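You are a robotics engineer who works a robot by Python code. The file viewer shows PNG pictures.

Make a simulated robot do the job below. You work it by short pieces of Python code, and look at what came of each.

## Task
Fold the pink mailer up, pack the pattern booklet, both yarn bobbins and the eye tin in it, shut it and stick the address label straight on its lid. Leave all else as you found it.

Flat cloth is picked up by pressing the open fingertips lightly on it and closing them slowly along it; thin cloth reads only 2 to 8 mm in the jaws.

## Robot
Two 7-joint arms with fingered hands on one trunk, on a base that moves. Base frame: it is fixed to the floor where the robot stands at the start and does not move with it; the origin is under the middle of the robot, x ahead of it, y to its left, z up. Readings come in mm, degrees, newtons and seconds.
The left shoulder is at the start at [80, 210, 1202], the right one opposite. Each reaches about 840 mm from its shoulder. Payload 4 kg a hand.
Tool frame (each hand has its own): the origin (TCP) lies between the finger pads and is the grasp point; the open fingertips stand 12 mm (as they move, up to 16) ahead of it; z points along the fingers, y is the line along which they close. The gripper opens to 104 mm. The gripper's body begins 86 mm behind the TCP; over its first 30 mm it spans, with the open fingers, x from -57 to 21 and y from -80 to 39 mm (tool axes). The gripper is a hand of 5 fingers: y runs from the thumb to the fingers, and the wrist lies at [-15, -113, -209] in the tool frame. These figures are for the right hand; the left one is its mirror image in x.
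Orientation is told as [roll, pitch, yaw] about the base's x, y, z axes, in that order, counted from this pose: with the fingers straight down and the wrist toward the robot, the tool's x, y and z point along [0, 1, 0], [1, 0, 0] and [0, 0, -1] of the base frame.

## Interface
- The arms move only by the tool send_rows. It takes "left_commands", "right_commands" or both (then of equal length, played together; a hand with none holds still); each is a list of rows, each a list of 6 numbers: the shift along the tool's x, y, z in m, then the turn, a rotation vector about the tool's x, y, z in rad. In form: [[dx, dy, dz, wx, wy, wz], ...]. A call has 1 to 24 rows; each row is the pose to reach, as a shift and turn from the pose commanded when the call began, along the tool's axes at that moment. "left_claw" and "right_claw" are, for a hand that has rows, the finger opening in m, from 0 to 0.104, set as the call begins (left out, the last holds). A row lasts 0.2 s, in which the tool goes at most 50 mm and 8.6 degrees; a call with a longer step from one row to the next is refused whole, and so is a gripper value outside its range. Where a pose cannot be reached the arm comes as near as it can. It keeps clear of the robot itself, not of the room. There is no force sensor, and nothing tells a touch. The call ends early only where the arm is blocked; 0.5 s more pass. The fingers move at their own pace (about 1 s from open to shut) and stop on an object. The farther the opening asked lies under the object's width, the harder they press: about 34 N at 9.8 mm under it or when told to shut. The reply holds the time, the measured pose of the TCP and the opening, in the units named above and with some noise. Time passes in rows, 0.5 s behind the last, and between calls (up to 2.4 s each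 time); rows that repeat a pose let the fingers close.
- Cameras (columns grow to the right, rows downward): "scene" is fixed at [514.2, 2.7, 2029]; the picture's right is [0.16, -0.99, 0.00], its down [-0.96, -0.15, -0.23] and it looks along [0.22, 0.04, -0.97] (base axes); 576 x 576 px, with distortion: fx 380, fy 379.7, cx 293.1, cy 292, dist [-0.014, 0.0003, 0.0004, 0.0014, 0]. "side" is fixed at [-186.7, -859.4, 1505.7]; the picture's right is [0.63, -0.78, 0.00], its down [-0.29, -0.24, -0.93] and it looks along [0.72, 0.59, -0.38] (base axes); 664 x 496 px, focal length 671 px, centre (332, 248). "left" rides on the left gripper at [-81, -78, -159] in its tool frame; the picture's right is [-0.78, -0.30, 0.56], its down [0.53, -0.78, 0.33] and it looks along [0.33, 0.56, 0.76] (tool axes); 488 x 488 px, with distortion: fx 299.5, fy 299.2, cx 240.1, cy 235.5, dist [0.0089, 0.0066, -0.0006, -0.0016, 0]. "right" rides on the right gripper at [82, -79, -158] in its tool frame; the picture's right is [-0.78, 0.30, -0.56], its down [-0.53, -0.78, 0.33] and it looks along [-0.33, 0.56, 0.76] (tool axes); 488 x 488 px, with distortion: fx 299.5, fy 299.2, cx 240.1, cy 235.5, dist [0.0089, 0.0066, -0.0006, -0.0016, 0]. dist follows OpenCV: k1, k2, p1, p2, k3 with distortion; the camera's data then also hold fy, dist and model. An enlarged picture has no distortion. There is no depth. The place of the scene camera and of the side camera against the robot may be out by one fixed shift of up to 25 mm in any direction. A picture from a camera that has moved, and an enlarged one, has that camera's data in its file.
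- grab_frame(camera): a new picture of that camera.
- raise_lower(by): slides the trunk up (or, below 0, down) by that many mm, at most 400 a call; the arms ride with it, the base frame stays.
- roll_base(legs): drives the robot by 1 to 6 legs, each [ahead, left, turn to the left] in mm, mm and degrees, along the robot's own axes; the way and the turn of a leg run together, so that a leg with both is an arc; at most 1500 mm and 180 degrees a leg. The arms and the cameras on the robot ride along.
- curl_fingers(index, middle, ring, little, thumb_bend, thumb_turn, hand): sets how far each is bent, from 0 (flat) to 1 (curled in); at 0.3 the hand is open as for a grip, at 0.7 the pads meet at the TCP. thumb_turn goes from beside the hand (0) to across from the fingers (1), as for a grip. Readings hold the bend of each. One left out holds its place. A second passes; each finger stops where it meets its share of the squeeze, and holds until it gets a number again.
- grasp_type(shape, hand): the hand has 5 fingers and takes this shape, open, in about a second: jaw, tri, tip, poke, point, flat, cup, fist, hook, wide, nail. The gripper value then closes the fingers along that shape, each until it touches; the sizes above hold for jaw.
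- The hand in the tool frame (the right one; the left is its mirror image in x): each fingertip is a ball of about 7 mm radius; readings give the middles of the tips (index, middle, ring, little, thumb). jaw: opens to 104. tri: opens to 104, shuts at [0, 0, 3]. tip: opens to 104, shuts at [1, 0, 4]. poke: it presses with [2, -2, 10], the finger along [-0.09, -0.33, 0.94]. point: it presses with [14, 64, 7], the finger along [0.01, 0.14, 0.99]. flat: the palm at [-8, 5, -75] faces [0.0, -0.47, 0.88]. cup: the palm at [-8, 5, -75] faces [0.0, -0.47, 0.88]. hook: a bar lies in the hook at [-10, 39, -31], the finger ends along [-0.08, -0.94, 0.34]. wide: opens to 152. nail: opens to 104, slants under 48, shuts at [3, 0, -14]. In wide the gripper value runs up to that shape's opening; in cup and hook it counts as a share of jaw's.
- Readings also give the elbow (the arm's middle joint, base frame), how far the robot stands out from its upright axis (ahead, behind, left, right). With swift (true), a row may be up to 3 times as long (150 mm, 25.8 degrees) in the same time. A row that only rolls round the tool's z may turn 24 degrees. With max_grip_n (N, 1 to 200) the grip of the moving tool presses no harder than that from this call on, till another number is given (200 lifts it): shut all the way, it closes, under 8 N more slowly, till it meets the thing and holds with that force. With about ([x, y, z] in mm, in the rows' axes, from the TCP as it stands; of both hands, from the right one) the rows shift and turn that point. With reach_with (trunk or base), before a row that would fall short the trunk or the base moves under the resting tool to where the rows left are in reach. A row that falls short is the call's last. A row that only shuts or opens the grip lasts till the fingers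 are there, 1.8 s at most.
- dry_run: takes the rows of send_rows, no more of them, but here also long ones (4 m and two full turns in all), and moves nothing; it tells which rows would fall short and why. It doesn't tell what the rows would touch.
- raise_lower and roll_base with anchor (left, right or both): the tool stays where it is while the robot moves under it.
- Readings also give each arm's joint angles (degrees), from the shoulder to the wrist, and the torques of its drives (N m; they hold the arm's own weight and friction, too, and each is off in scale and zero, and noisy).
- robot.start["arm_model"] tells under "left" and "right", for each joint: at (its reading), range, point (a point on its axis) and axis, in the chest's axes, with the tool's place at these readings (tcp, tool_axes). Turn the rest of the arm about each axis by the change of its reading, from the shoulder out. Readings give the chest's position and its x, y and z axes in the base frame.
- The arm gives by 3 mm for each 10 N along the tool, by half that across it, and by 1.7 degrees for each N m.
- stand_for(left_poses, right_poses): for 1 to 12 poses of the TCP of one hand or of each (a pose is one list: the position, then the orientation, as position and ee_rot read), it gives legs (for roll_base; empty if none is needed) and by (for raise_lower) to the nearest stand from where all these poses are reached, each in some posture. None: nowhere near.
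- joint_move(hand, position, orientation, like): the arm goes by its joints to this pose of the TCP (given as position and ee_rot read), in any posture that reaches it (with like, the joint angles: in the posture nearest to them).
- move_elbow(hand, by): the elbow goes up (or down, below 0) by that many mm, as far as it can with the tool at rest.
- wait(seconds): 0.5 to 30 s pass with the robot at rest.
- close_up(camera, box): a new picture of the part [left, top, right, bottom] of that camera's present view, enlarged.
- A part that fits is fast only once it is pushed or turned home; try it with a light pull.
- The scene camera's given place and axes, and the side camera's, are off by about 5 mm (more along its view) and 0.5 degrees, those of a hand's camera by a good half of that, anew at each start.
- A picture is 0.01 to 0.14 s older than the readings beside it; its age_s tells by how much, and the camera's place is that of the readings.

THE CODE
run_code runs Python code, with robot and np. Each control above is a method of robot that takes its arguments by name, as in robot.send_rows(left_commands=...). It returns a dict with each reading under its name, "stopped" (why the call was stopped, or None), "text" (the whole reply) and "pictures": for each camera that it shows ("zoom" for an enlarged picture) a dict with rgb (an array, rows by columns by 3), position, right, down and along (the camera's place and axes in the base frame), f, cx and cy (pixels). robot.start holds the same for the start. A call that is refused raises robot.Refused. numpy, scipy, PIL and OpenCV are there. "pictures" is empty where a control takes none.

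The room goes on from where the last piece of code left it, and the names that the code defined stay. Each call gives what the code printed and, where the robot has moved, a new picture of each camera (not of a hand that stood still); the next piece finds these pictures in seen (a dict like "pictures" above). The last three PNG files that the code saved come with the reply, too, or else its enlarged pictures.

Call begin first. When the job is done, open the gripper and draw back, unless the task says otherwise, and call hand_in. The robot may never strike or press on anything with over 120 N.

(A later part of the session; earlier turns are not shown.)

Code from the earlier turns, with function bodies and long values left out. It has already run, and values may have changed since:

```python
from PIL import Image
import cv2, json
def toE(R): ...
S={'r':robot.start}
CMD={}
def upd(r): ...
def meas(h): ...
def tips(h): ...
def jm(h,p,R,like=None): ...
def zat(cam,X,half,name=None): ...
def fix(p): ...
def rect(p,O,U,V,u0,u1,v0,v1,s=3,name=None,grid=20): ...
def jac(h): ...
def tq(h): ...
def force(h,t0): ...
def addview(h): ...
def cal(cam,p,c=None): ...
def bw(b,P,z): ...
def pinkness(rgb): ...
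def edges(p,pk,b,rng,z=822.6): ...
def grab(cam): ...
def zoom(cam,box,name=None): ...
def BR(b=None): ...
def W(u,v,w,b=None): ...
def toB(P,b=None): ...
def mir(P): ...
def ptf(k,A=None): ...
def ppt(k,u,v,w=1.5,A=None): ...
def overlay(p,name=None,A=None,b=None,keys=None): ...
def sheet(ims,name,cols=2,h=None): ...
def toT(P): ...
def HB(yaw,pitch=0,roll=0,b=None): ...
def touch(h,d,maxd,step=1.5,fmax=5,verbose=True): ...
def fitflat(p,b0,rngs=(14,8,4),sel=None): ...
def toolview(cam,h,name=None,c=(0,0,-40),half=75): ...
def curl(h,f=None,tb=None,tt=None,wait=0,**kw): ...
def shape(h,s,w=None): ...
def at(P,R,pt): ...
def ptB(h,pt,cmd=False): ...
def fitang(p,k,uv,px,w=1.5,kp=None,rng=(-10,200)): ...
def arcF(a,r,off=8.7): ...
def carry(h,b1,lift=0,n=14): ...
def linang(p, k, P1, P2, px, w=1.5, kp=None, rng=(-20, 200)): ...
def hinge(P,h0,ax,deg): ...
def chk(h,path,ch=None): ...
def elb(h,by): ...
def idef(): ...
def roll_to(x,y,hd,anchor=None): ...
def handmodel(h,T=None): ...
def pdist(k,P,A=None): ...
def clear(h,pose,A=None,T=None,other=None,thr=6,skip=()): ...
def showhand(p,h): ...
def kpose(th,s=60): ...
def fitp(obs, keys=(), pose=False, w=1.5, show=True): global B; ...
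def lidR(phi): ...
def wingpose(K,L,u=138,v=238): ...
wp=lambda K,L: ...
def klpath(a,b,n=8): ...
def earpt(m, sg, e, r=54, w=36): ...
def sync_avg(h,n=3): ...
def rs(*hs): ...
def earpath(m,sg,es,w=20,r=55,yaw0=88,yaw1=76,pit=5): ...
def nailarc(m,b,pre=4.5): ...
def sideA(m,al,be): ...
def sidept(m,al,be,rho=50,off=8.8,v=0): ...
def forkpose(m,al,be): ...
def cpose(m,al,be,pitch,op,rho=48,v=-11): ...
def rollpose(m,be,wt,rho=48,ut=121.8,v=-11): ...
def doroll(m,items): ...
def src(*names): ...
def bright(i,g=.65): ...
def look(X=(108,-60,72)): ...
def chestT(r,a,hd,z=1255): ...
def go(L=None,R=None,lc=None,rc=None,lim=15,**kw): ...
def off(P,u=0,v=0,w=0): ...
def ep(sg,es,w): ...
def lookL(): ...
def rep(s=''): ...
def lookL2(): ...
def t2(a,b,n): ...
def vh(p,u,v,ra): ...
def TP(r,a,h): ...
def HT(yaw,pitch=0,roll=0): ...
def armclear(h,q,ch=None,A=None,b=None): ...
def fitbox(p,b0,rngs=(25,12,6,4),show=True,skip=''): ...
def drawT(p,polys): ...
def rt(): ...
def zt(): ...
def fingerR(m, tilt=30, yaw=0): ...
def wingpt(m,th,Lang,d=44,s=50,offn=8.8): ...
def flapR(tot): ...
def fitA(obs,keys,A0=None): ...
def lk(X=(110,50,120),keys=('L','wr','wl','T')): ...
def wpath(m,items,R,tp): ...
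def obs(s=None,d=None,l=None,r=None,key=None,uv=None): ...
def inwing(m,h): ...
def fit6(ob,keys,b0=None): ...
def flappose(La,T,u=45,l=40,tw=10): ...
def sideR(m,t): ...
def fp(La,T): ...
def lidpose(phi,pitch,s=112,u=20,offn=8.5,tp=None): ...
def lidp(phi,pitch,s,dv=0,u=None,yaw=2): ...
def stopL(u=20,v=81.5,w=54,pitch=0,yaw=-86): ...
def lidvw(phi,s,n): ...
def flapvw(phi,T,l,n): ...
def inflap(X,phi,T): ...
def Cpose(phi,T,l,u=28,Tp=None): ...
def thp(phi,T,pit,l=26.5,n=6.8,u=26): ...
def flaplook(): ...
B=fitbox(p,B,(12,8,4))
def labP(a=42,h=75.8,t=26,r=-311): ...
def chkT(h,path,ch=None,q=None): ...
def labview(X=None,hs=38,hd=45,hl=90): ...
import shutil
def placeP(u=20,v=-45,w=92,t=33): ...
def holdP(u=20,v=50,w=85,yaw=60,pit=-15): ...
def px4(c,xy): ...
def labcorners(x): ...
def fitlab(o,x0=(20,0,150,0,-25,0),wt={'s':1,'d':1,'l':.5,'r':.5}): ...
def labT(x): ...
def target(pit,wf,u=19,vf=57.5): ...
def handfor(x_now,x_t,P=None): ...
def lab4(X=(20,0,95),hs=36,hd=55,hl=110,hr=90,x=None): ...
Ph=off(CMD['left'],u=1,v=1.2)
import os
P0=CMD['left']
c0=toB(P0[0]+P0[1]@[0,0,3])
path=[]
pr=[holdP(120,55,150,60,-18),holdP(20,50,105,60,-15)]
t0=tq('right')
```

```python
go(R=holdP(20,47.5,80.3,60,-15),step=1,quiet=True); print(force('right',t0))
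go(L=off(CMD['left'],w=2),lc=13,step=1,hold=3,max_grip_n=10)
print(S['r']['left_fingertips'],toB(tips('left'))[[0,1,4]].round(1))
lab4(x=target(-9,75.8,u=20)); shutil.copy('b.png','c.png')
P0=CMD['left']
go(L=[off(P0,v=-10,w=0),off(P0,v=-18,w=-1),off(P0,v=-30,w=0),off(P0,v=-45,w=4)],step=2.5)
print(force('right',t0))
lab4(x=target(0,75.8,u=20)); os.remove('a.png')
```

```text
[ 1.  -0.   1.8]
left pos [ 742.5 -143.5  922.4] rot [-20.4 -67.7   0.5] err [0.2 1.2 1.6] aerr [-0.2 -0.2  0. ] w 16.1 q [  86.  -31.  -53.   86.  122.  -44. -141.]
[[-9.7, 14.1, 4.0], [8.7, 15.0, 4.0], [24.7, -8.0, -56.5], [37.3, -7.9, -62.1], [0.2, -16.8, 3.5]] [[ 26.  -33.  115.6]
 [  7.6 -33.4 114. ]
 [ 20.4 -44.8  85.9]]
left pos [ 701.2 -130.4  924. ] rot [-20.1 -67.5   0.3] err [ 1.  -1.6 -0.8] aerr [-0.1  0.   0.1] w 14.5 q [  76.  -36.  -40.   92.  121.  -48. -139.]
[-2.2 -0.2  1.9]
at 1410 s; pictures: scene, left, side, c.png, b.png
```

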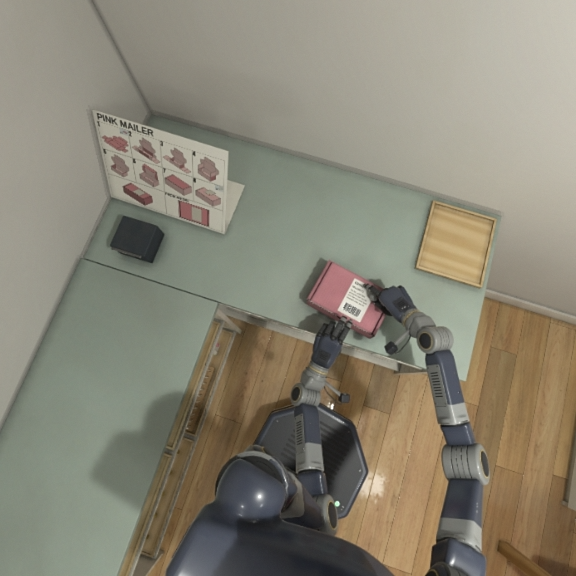

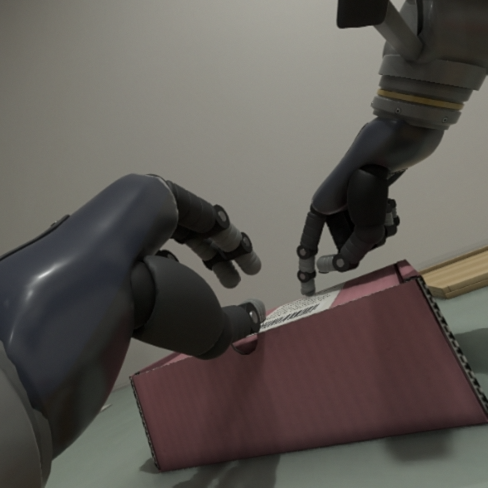

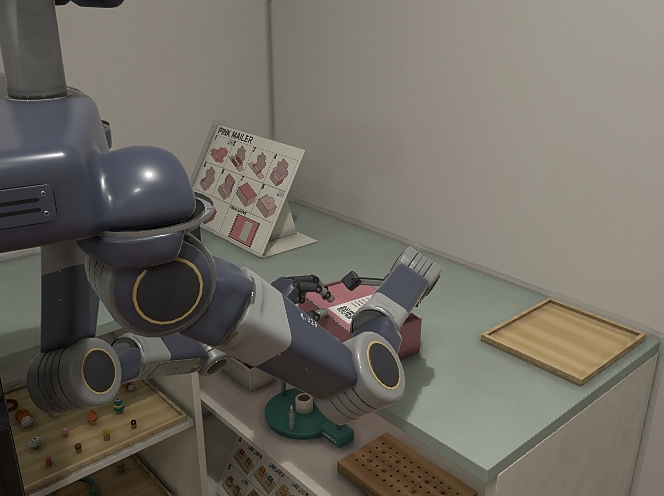

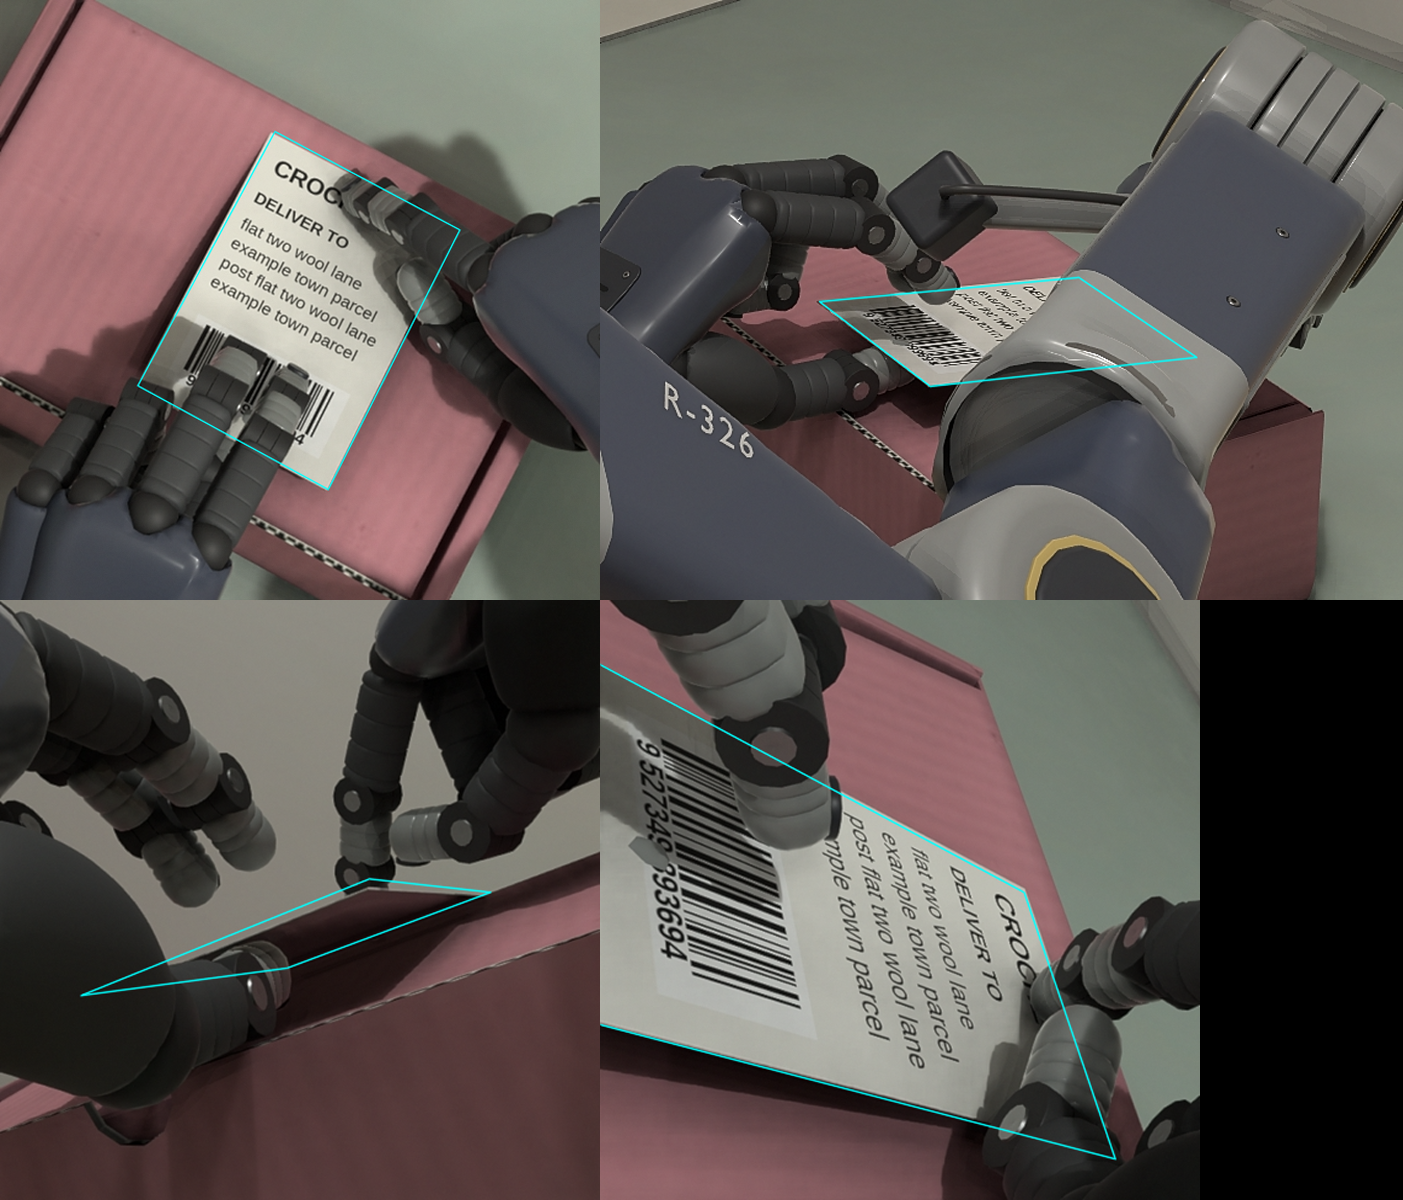

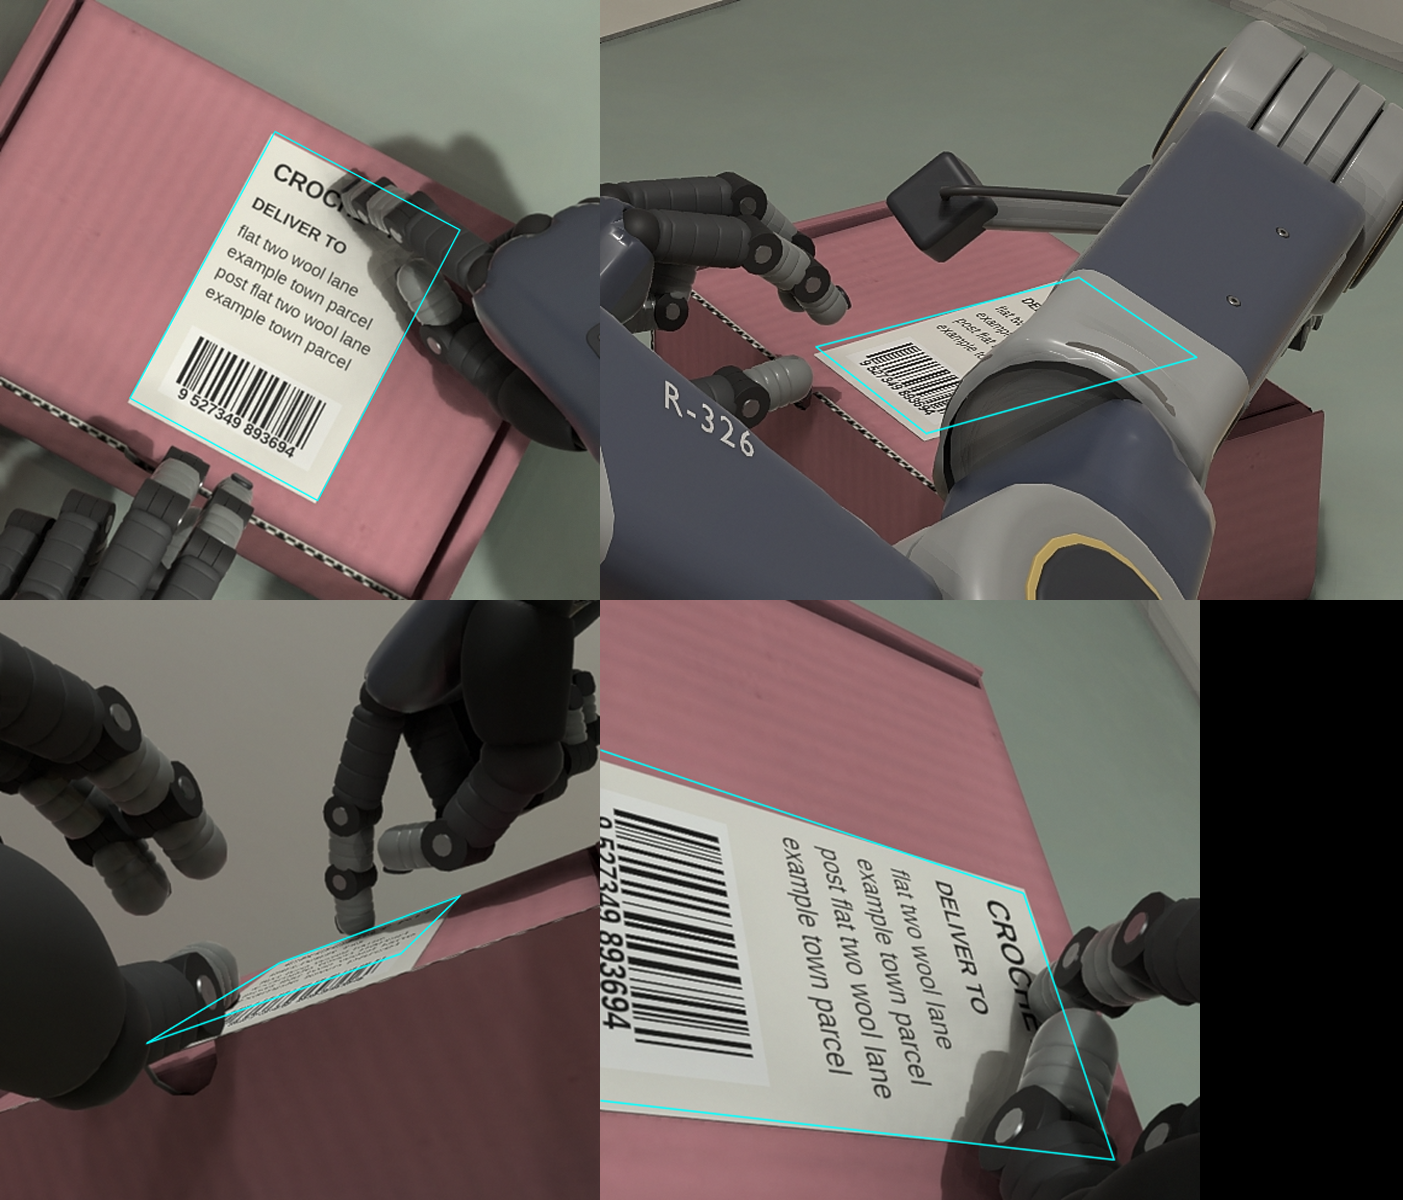

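```python
go(L=off(CMD['left'],u=-60,v=-25,w=70),step=15,quiet=True)
def press(u,v,pit=-6,yaw=60,fmax=9,first=False):
    if not first:
        go(R=holdP(u,v,98,yaw,pit),step=12,quiet=True); go(R=holdP(u,v,86,yaw,pit),step=4,quiet=True); S['t0']=tq('right')
    w=82 if not first else 79; log=[]
    while w>70:
        go(R=holdP(u,v,w,yaw,pit),step=1.5,quiet=True); f=force('right',S['t0']); log.append((w,float(f[2])))
        if f[2]>fmax: break
        w-=1.5
    upd(robot.wait(seconds=1)); print((u,v),log,toB(tips('right'))[0].round(1),f)
    go(R=holdP(u,v,98,yaw,pit),step=4,quiet=True)
S['t0']=t0
press(20,47.5,-15,first=True,fmax=7)
press(20,0)
lab4(x=target(0,75.8,u=20)); os.remove('a.png')
```

```text
(20, 47.5) [(79, 2.3701989721552206), (77.5, 4.239035065137927), (76.0, 5.450089811935375), (74.5, 6.222840550861857), (73.0, 6.249217803998908), (71.5, 5.93608843451943)] [19.3 49.2 80.1] [0.6 0.1 5.9]
(20, 0) [(82, 2.880153237239299), (80.5, 1.6269588088176383), (79.0, 2.959953487093146), (77.5, 1.8445818810075496), (76.0, 3.862464537257364), (74.5, 5.240745166681066), (73.0, 7.323052916764398), (71.5, 8.570069665470738)] [17.6  2.3 78.9] [-2.4 -2.2  8.6]
at 1429 s; pictures: scene, right, left, side, b.png
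```

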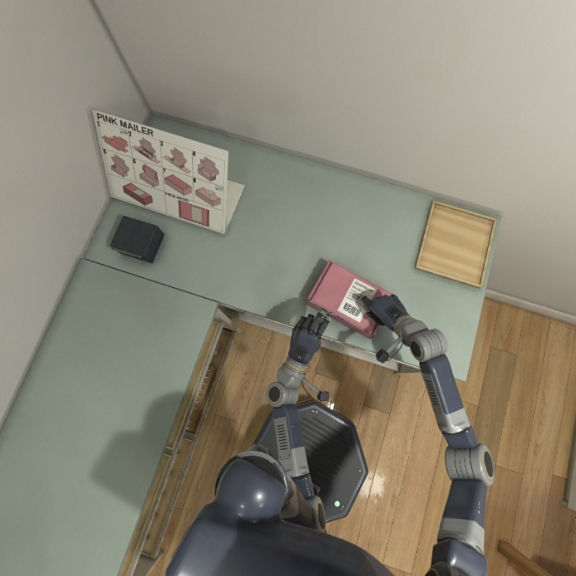

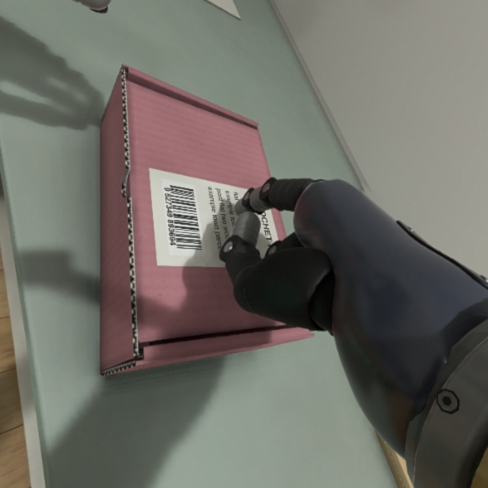

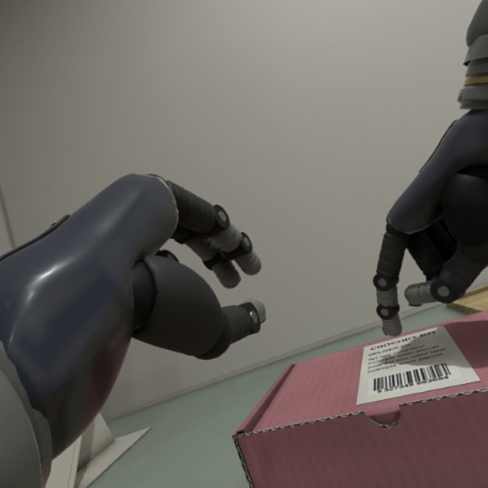

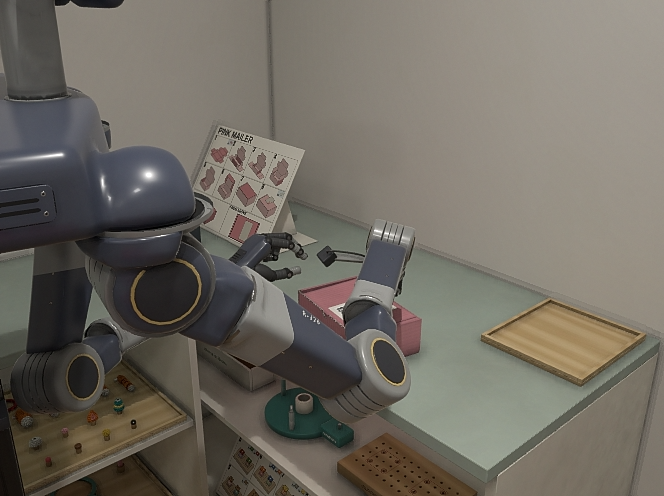

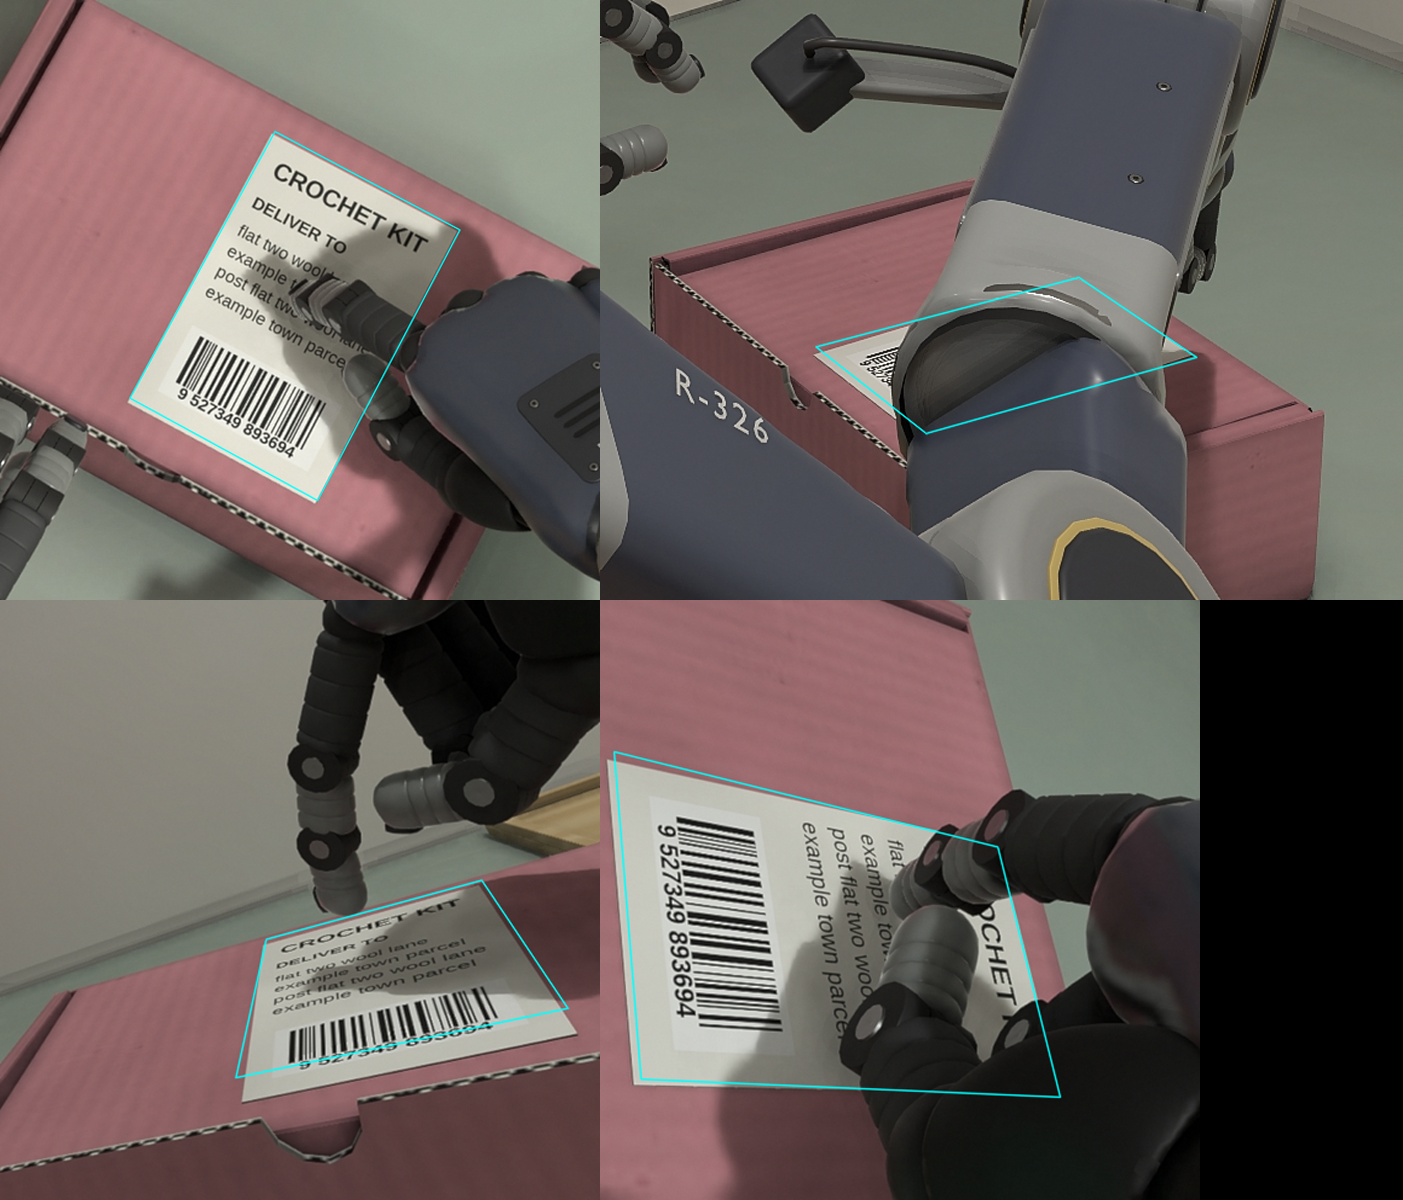

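```python
go(L=off(CMD['left'],u=-90,v=-10,w=20),step=20,quiet=True)
def press2(u,v,pit=-6,yaw=60,wl=72.5):
    go(R=[holdP(u,v,98,yaw,pit),holdP(u,v,86,yaw,pit)],step=10,quiet=True); t_=tq('right')
    go(R=holdP(u,v,wl,yaw,pit),step=2.5,hold=4,quiet=True); print((u,v),force('right',t_),toB(tips('right'))[0].round(1))
    go(R=holdP(u,v,98,yaw,pit),step=5,quiet=True)
for u_,v_,wl in [(-6,45,73),(46,45,73),(46,0,72),(46,-45,71),(20,-45,71),(-6,-45,71),(-6,0,72)]: press2(u_,v_,wl=wl)
go(R=holdP(200,70,170,60,-15),step=20)
p=zat('scene',W(0,0,75),42); b=fitbox(p,B,(8,5,3))
lab4(x=target(0,75.8,u=20)); os.remove('a.png')
```

```text
(-6, 45) [ 0.2 -0.7  6.1] [-7.7 46.2 80.1]
(46, 45) [ 0.8 -0.3  7.3] [44.6 47.8 80.5]
(46, 0) [2.7 1.8 5. ] [46.1  2.5 78.2]
(46, -45) [1.1 0.3 4.2] [ 46.7 -42.3  76.9]
(20, -45) [-0.   0.3  5.7] [ 19.8 -44.4  77.6]
(-6, -45) [-0.6 -0.5  5.8] [ -6.6 -43.   77.4]
(-6, 0) [-1.2 -0.3  6. ] [-6.7  1.9 78.4]
right pos [ 746.2 -403.6  974.3] rot [ -0.1 -15.1  39.5] err [-0.5 -1.3 -0.4] aerr [-0.  -0.1  0.1] w 0.1 q [ 21.  56. -45.  62.  72. -66. -45.]
fitbox [ 788.2 -141.3  -20.6] T [399. 129.] 45 0.03
at 1470 s; pictures: scene, right, left, side, b.png
```

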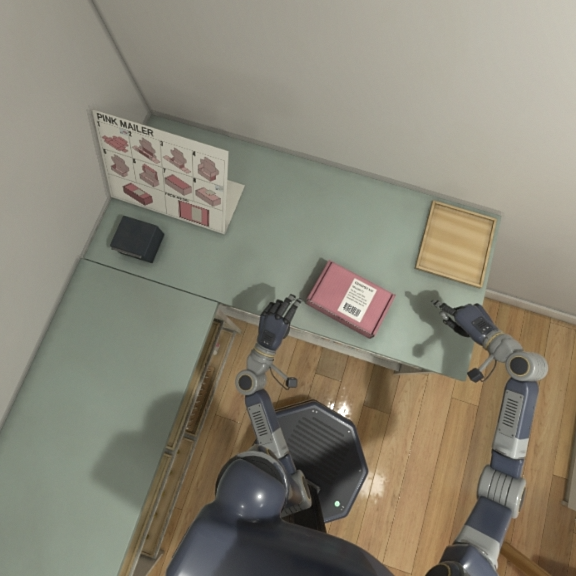

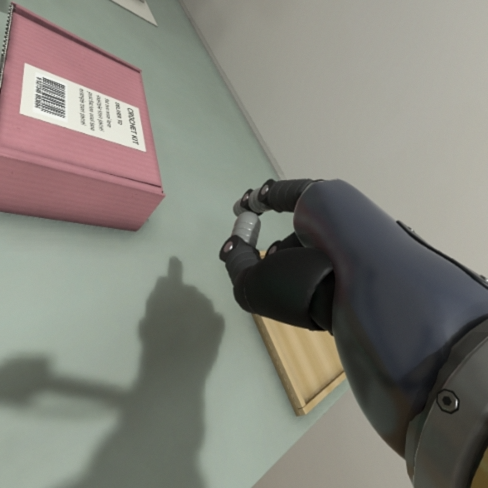

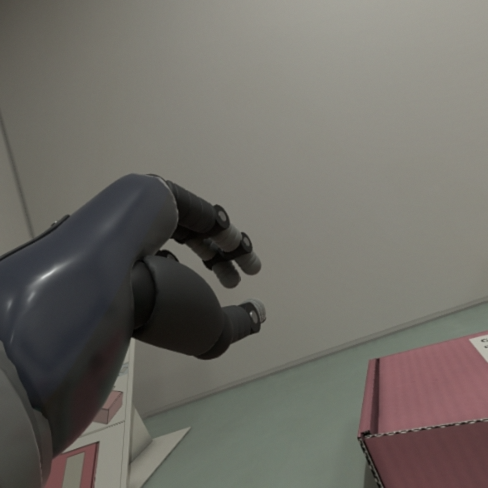

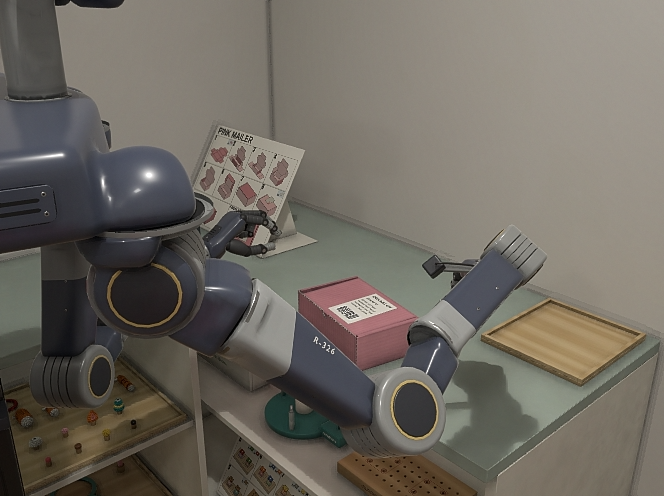

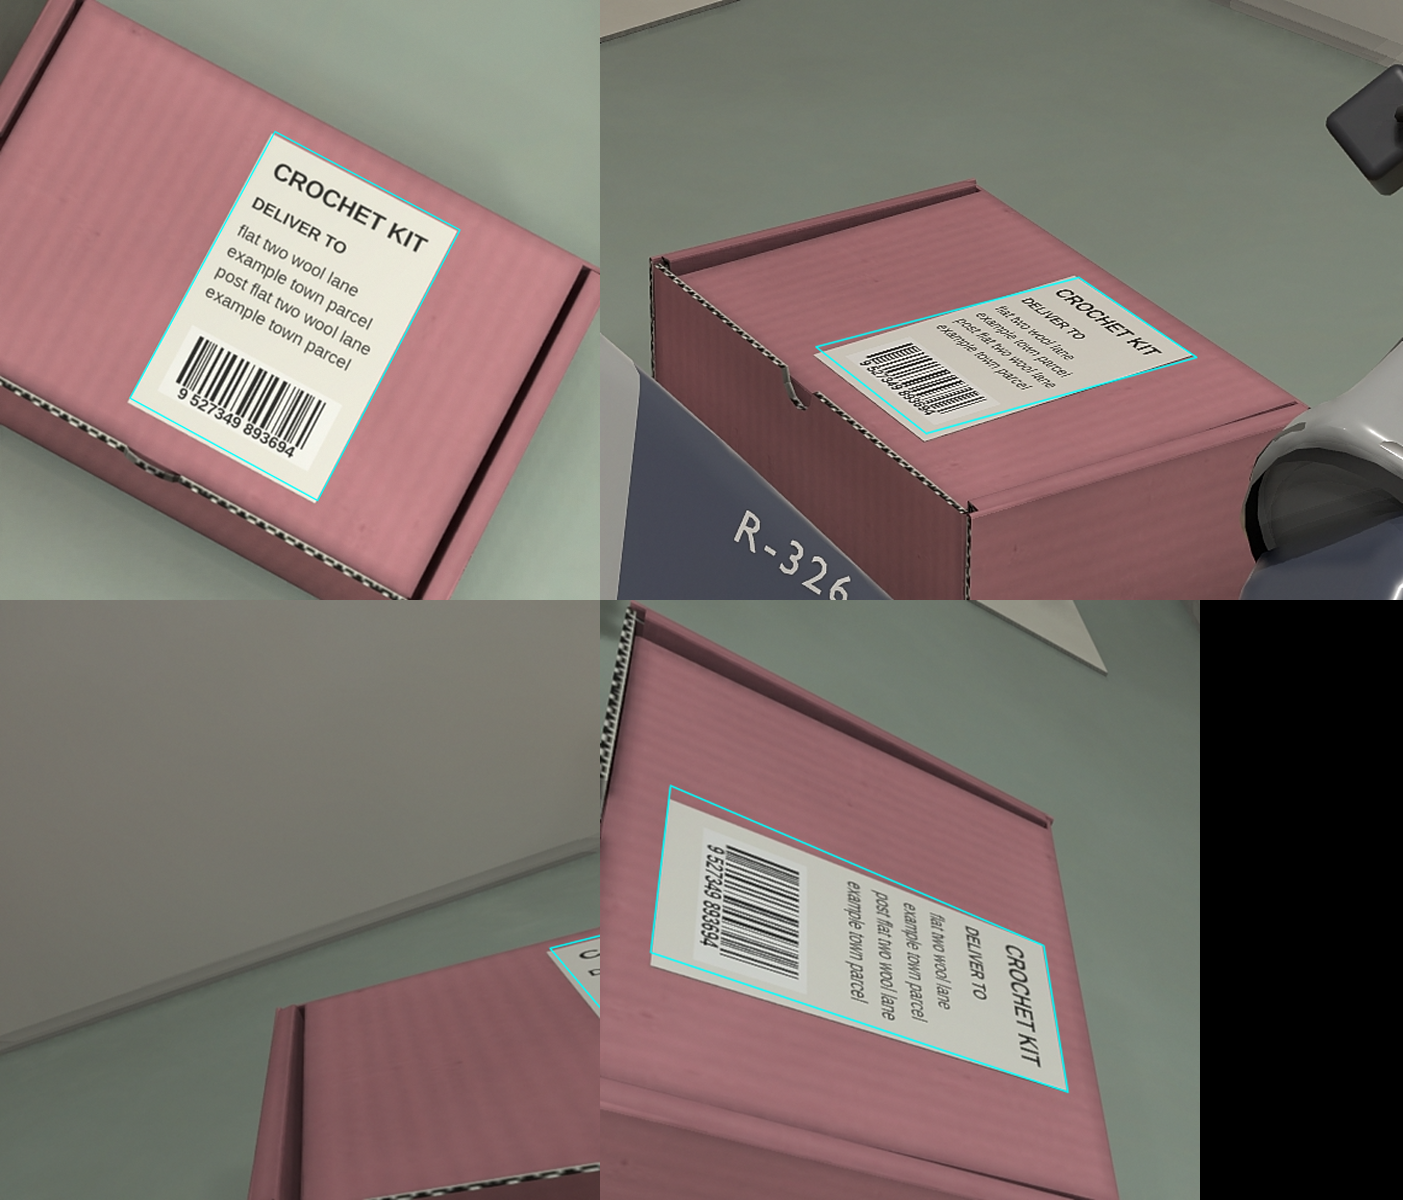

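```python
def labmeas(show=True):
    p=zat('scene',W(0,0,75),42); b=fitbox(p,B,(14,8,5,3),show=False)
    s=6; n=np.array([0,np.sin(np.radians(1.8)),0]); U=BR(b)[:,0]; V=BR(b)@np.array([0,1,np.tan(np.radians(1.8))])
    im=rect(p,W(0,0,74,b),U,V,-120,120,-80,80,s,None,0)
    m=((im[...,1].astype(int)>165)&(im[...,0]>165)).astype(np.uint8); m[int(s*146):]=0
    c=max(cv2.findContours(m,cv2.RETR_EXTERNAL,cv2.CHAIN_APPROX_NONE)[0],key=cv2.contourArea); (x,y),(w_,h_),a=cv2.minAreaRect(c)
    print('box',b.round(1),'label centre',round(x/s-120,1),round(80-y/s,1),'size',round(w_/s,1),round(h_/s,1),'angle',round((a+45)%90-45,2))
    if show: Image.fromarray(im).save('a.png')
    return b
b=labmeas(False)
go(R=[holdP(20,10,100,60,-6),holdP(20,10,86,60,-6)],step=15,quiet=True)
go(R=holdP(20,10,77,60,-6),step=2.5,quiet=True)
go(R=holdP(23.5,16,77,60,-6),step=1.5,quiet=True); print(toB(tips('right'))[0].round(1))
go(R=holdP(23.5,16,100,60,-6),step=4,quiet=True)
go(R=holdP(200,70,170,60,-15),step=20)
b=labmeas()
```

```text
box [ 788.2 -141.3  -20.6] label centre 19.4 -0.4 size 114.5 76.3 angle -0.31
[23.6 16.4 81. ]
right pos [ 745.6 -403.   975.2] rot [  0.  -15.1  39.4] err [-1.1 -0.7  0.5] aerr [ 0.1 -0.1  0. ] w 96.0 q [ 21.  56. -44.  62.  72. -66. -45.]
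box [ 788.2 -141.4  -20.6] label centre 19.4 -0.4 size 114.5 76.3 angle -0.32
at 1481 s; pictures: scene, right, side, a.png
```

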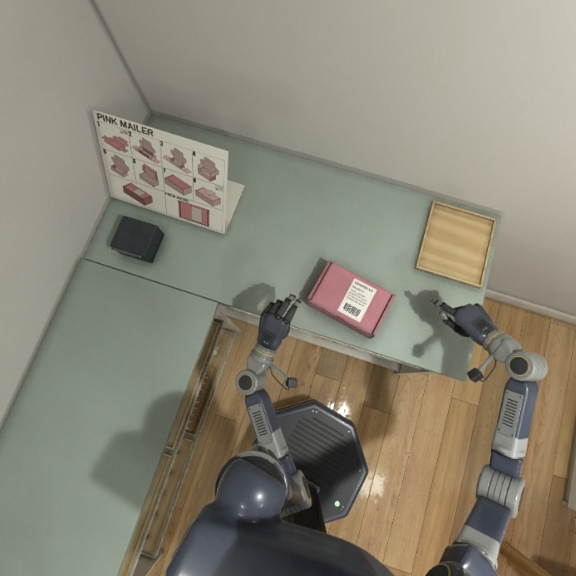

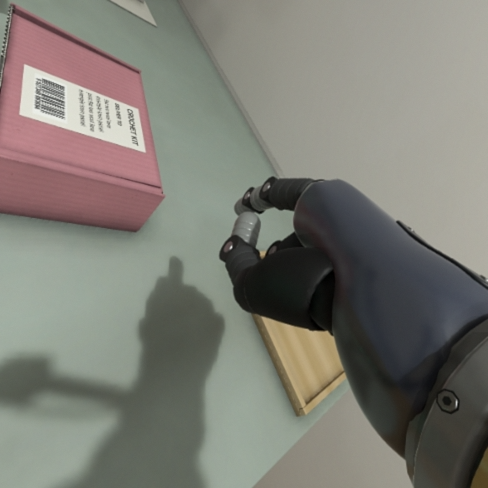

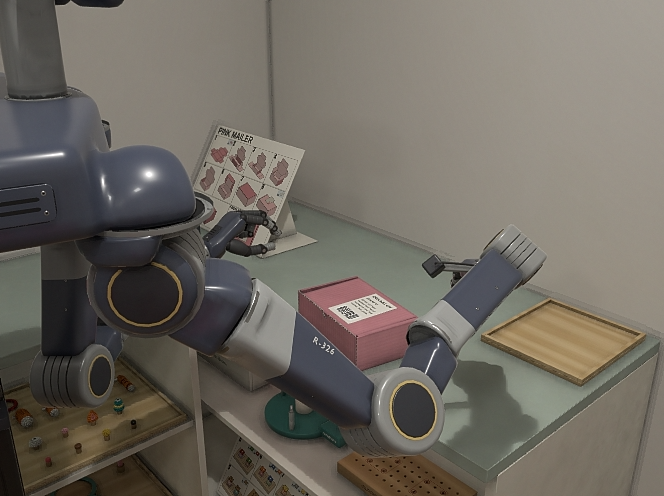

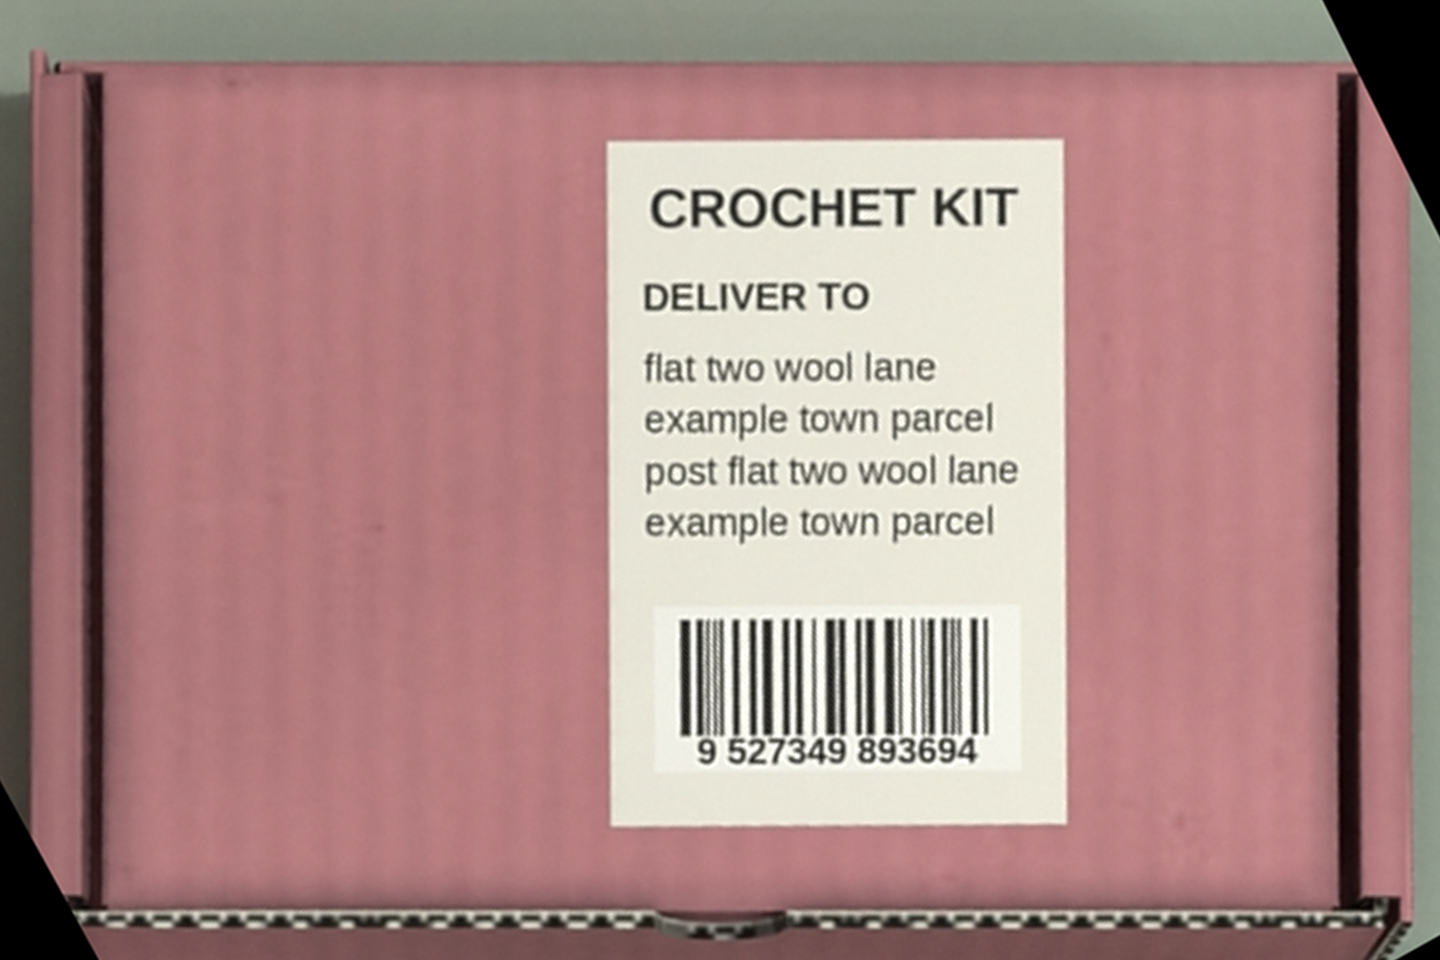

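```python
shape('right','jaw',56)
RJ=HB(25,-3)
def jp(w,u=16,v=0): return at(W(u,v,w),RJ,[0,0,3.5])
chkT('right',[jp(130),jp(80)])
go(R=[jp(150,60,20),jp(100)],step=20,quiet=True); go(R=jp(87),step=4,quiet=True); rs('right'); t_=tq('right')
for w in (83,81.5,80,78.5,77,75.5,74,72.5):
    go(R=jp(w),step=1.5,quiet=True); f=force('right',t_); print(w,f,toB(tips('right'))[[0,1,4]].round(1).tolist())
    if f[2]>14: break
upd(robot.wait(seconds=1.5)); print(force('right',t_))
lab4(x=target(-1.8,75.4,u=19.4)); os.remove('a.png')
```

```text
right jaw [[6.1, 34.3, 3.8], [-11.4, 34.2, 4.5], [-27.8, 34.9, -0.5], [-41.9, 37.0, -13.5], [-0.2, -36.2, 2.2]]
right [-17.  68. -63.  51.  31. -64.  41.] e 0.0 mg 49 elbow [ 691. -177.  295.] wr [457.   7. 336.]
right [-21.  60. -52.  47.  20. -59.  37.] e 0.0 mg 45 elbow [ 673. -199.  255.] wr [457.   7. 286.]
right pos [ 783.3 -155.8  910.4] rot [ 0.2 -2.9  4.6] err [0.8 0.5 0.2] aerr [0.2 0.1 0.2] w 56.4 q [-20.  61. -54.  49.  22. -60.  38.]
83 [ 2.8  0.7 -0.6] [[-5.2, 28.6, 84.5], [10.7, 36.0, 83.7], [30.6, -32.4, 82.5]]
81.5 [-0.6 -0.3  3.6] [[-5.4, 28.8, 84.3], [10.5, 36.2, 83.6], [30.3, -32.3, 82.2]]
80 [-0.8 -0.7  5.3] [[-5.7, 29.0, 84.1], [10.2, 36.4, 83.4], [30.2, -32.3, 82.2]]
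78.5 [-1.5 -1.2  7.3] [[-5.3, 28.5, 83.5], [10.6, 35.9, 82.7], [31.7, -31.6, 80.6]]
77 [-1.4 -0.7  9.2] [[-4.7, 28.3, 83.1], [11.2, 35.7, 82.4], [31.1, -32.2, 80.8]]
75.5 [-2.7 -1.8 11.7] [[-4.9, 28.7, 83.1], [10.9, 36.1, 82.3], [30.9, -33.8, 80.0]]
74 [-2.7 -2.8 14.2] [[-5.1, 28.4, 83.1], [10.7, 35.8, 82.3], [31.2, -31.9, 81.6]]
[-3.3 -2.4 14.8]
at 1495 s; pictures: scene, right, side, b.png
```

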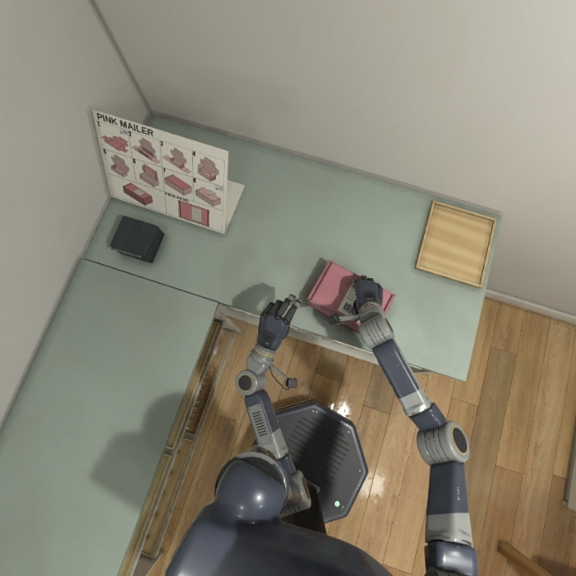

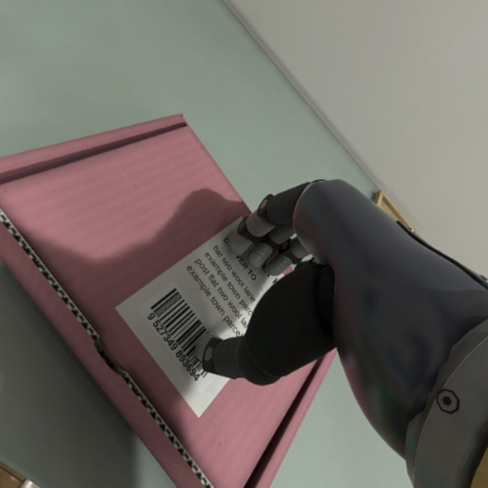

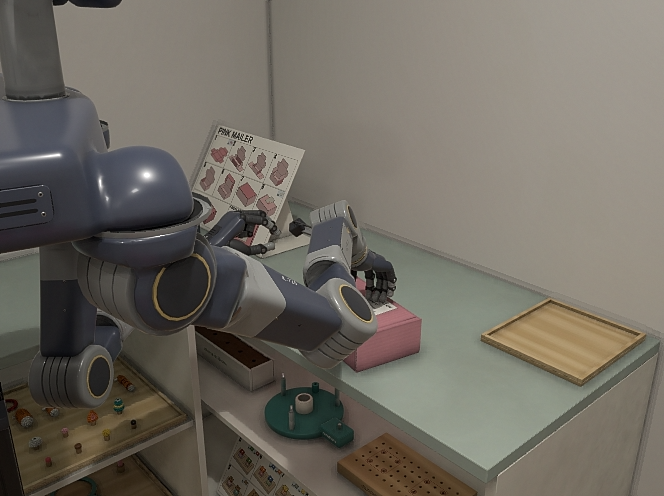

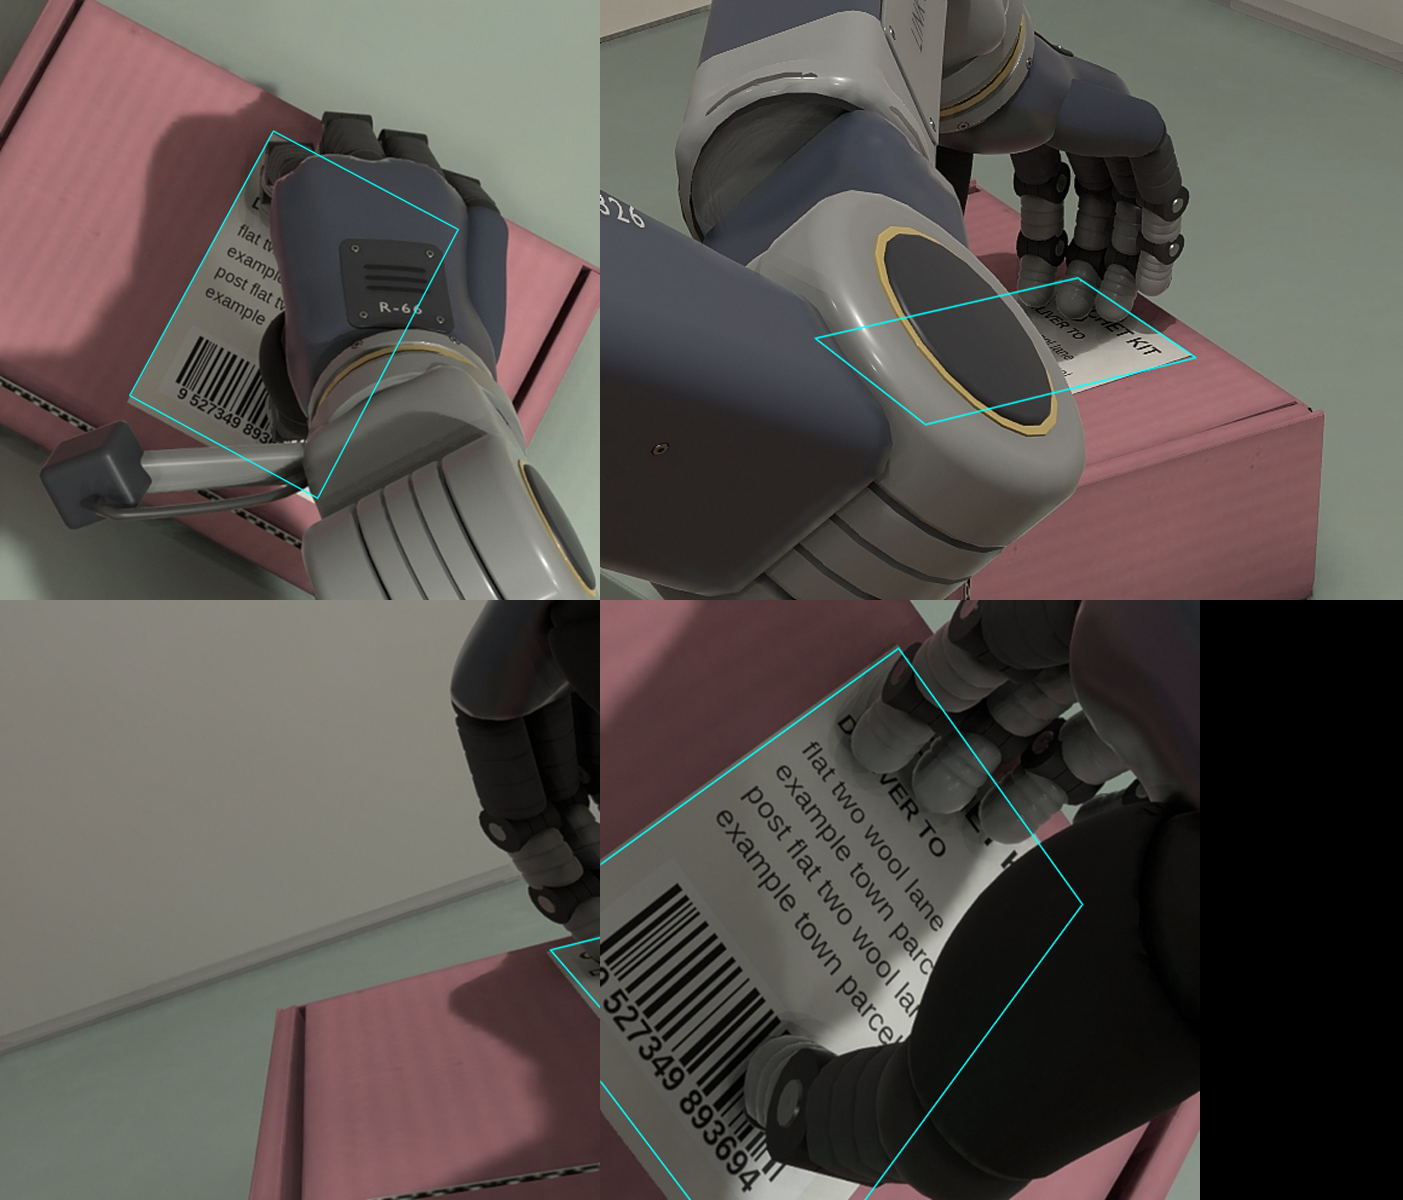

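```python
go(R=jp(79),step=1.5,quiet=True); print(force('right',t_))
go(R=jp(79,16,8),step=1.5,quiet=True); print(force('right',t_),toB(tips('right'))[[0,1,4]].round(1).tolist())
go(R=[jp(100,16,8)],step=4,quiet=True)
go(R=[jp(150,60,20),(W(220,20,190),HB(45,-15))],step=20)
b=labmeas()
```

```text
[ 0.1 -0.8  5.7]
[-2.7  0.3  6.4] [[-5.6, 35.3, 84.3], [10.3, 42.7, 83.5], [28.8, -27.2, 81.9]]
right pos [ 729.7 -354.2 1011.1] rot [ -0.1 -15.3  24.6] err [0.2 0.  1.4] aerr [ 0.  -0.3  0.2] w 55.7 q [ 20.  51. -47.  82.  50. -65. -12.]
box [ 788.2 -141.3  -20.6] label centre 19.4 -0.4 size 114.5 76.3 angle -0.33
at 1502 s; pictures: scene, right, side, a.png
```

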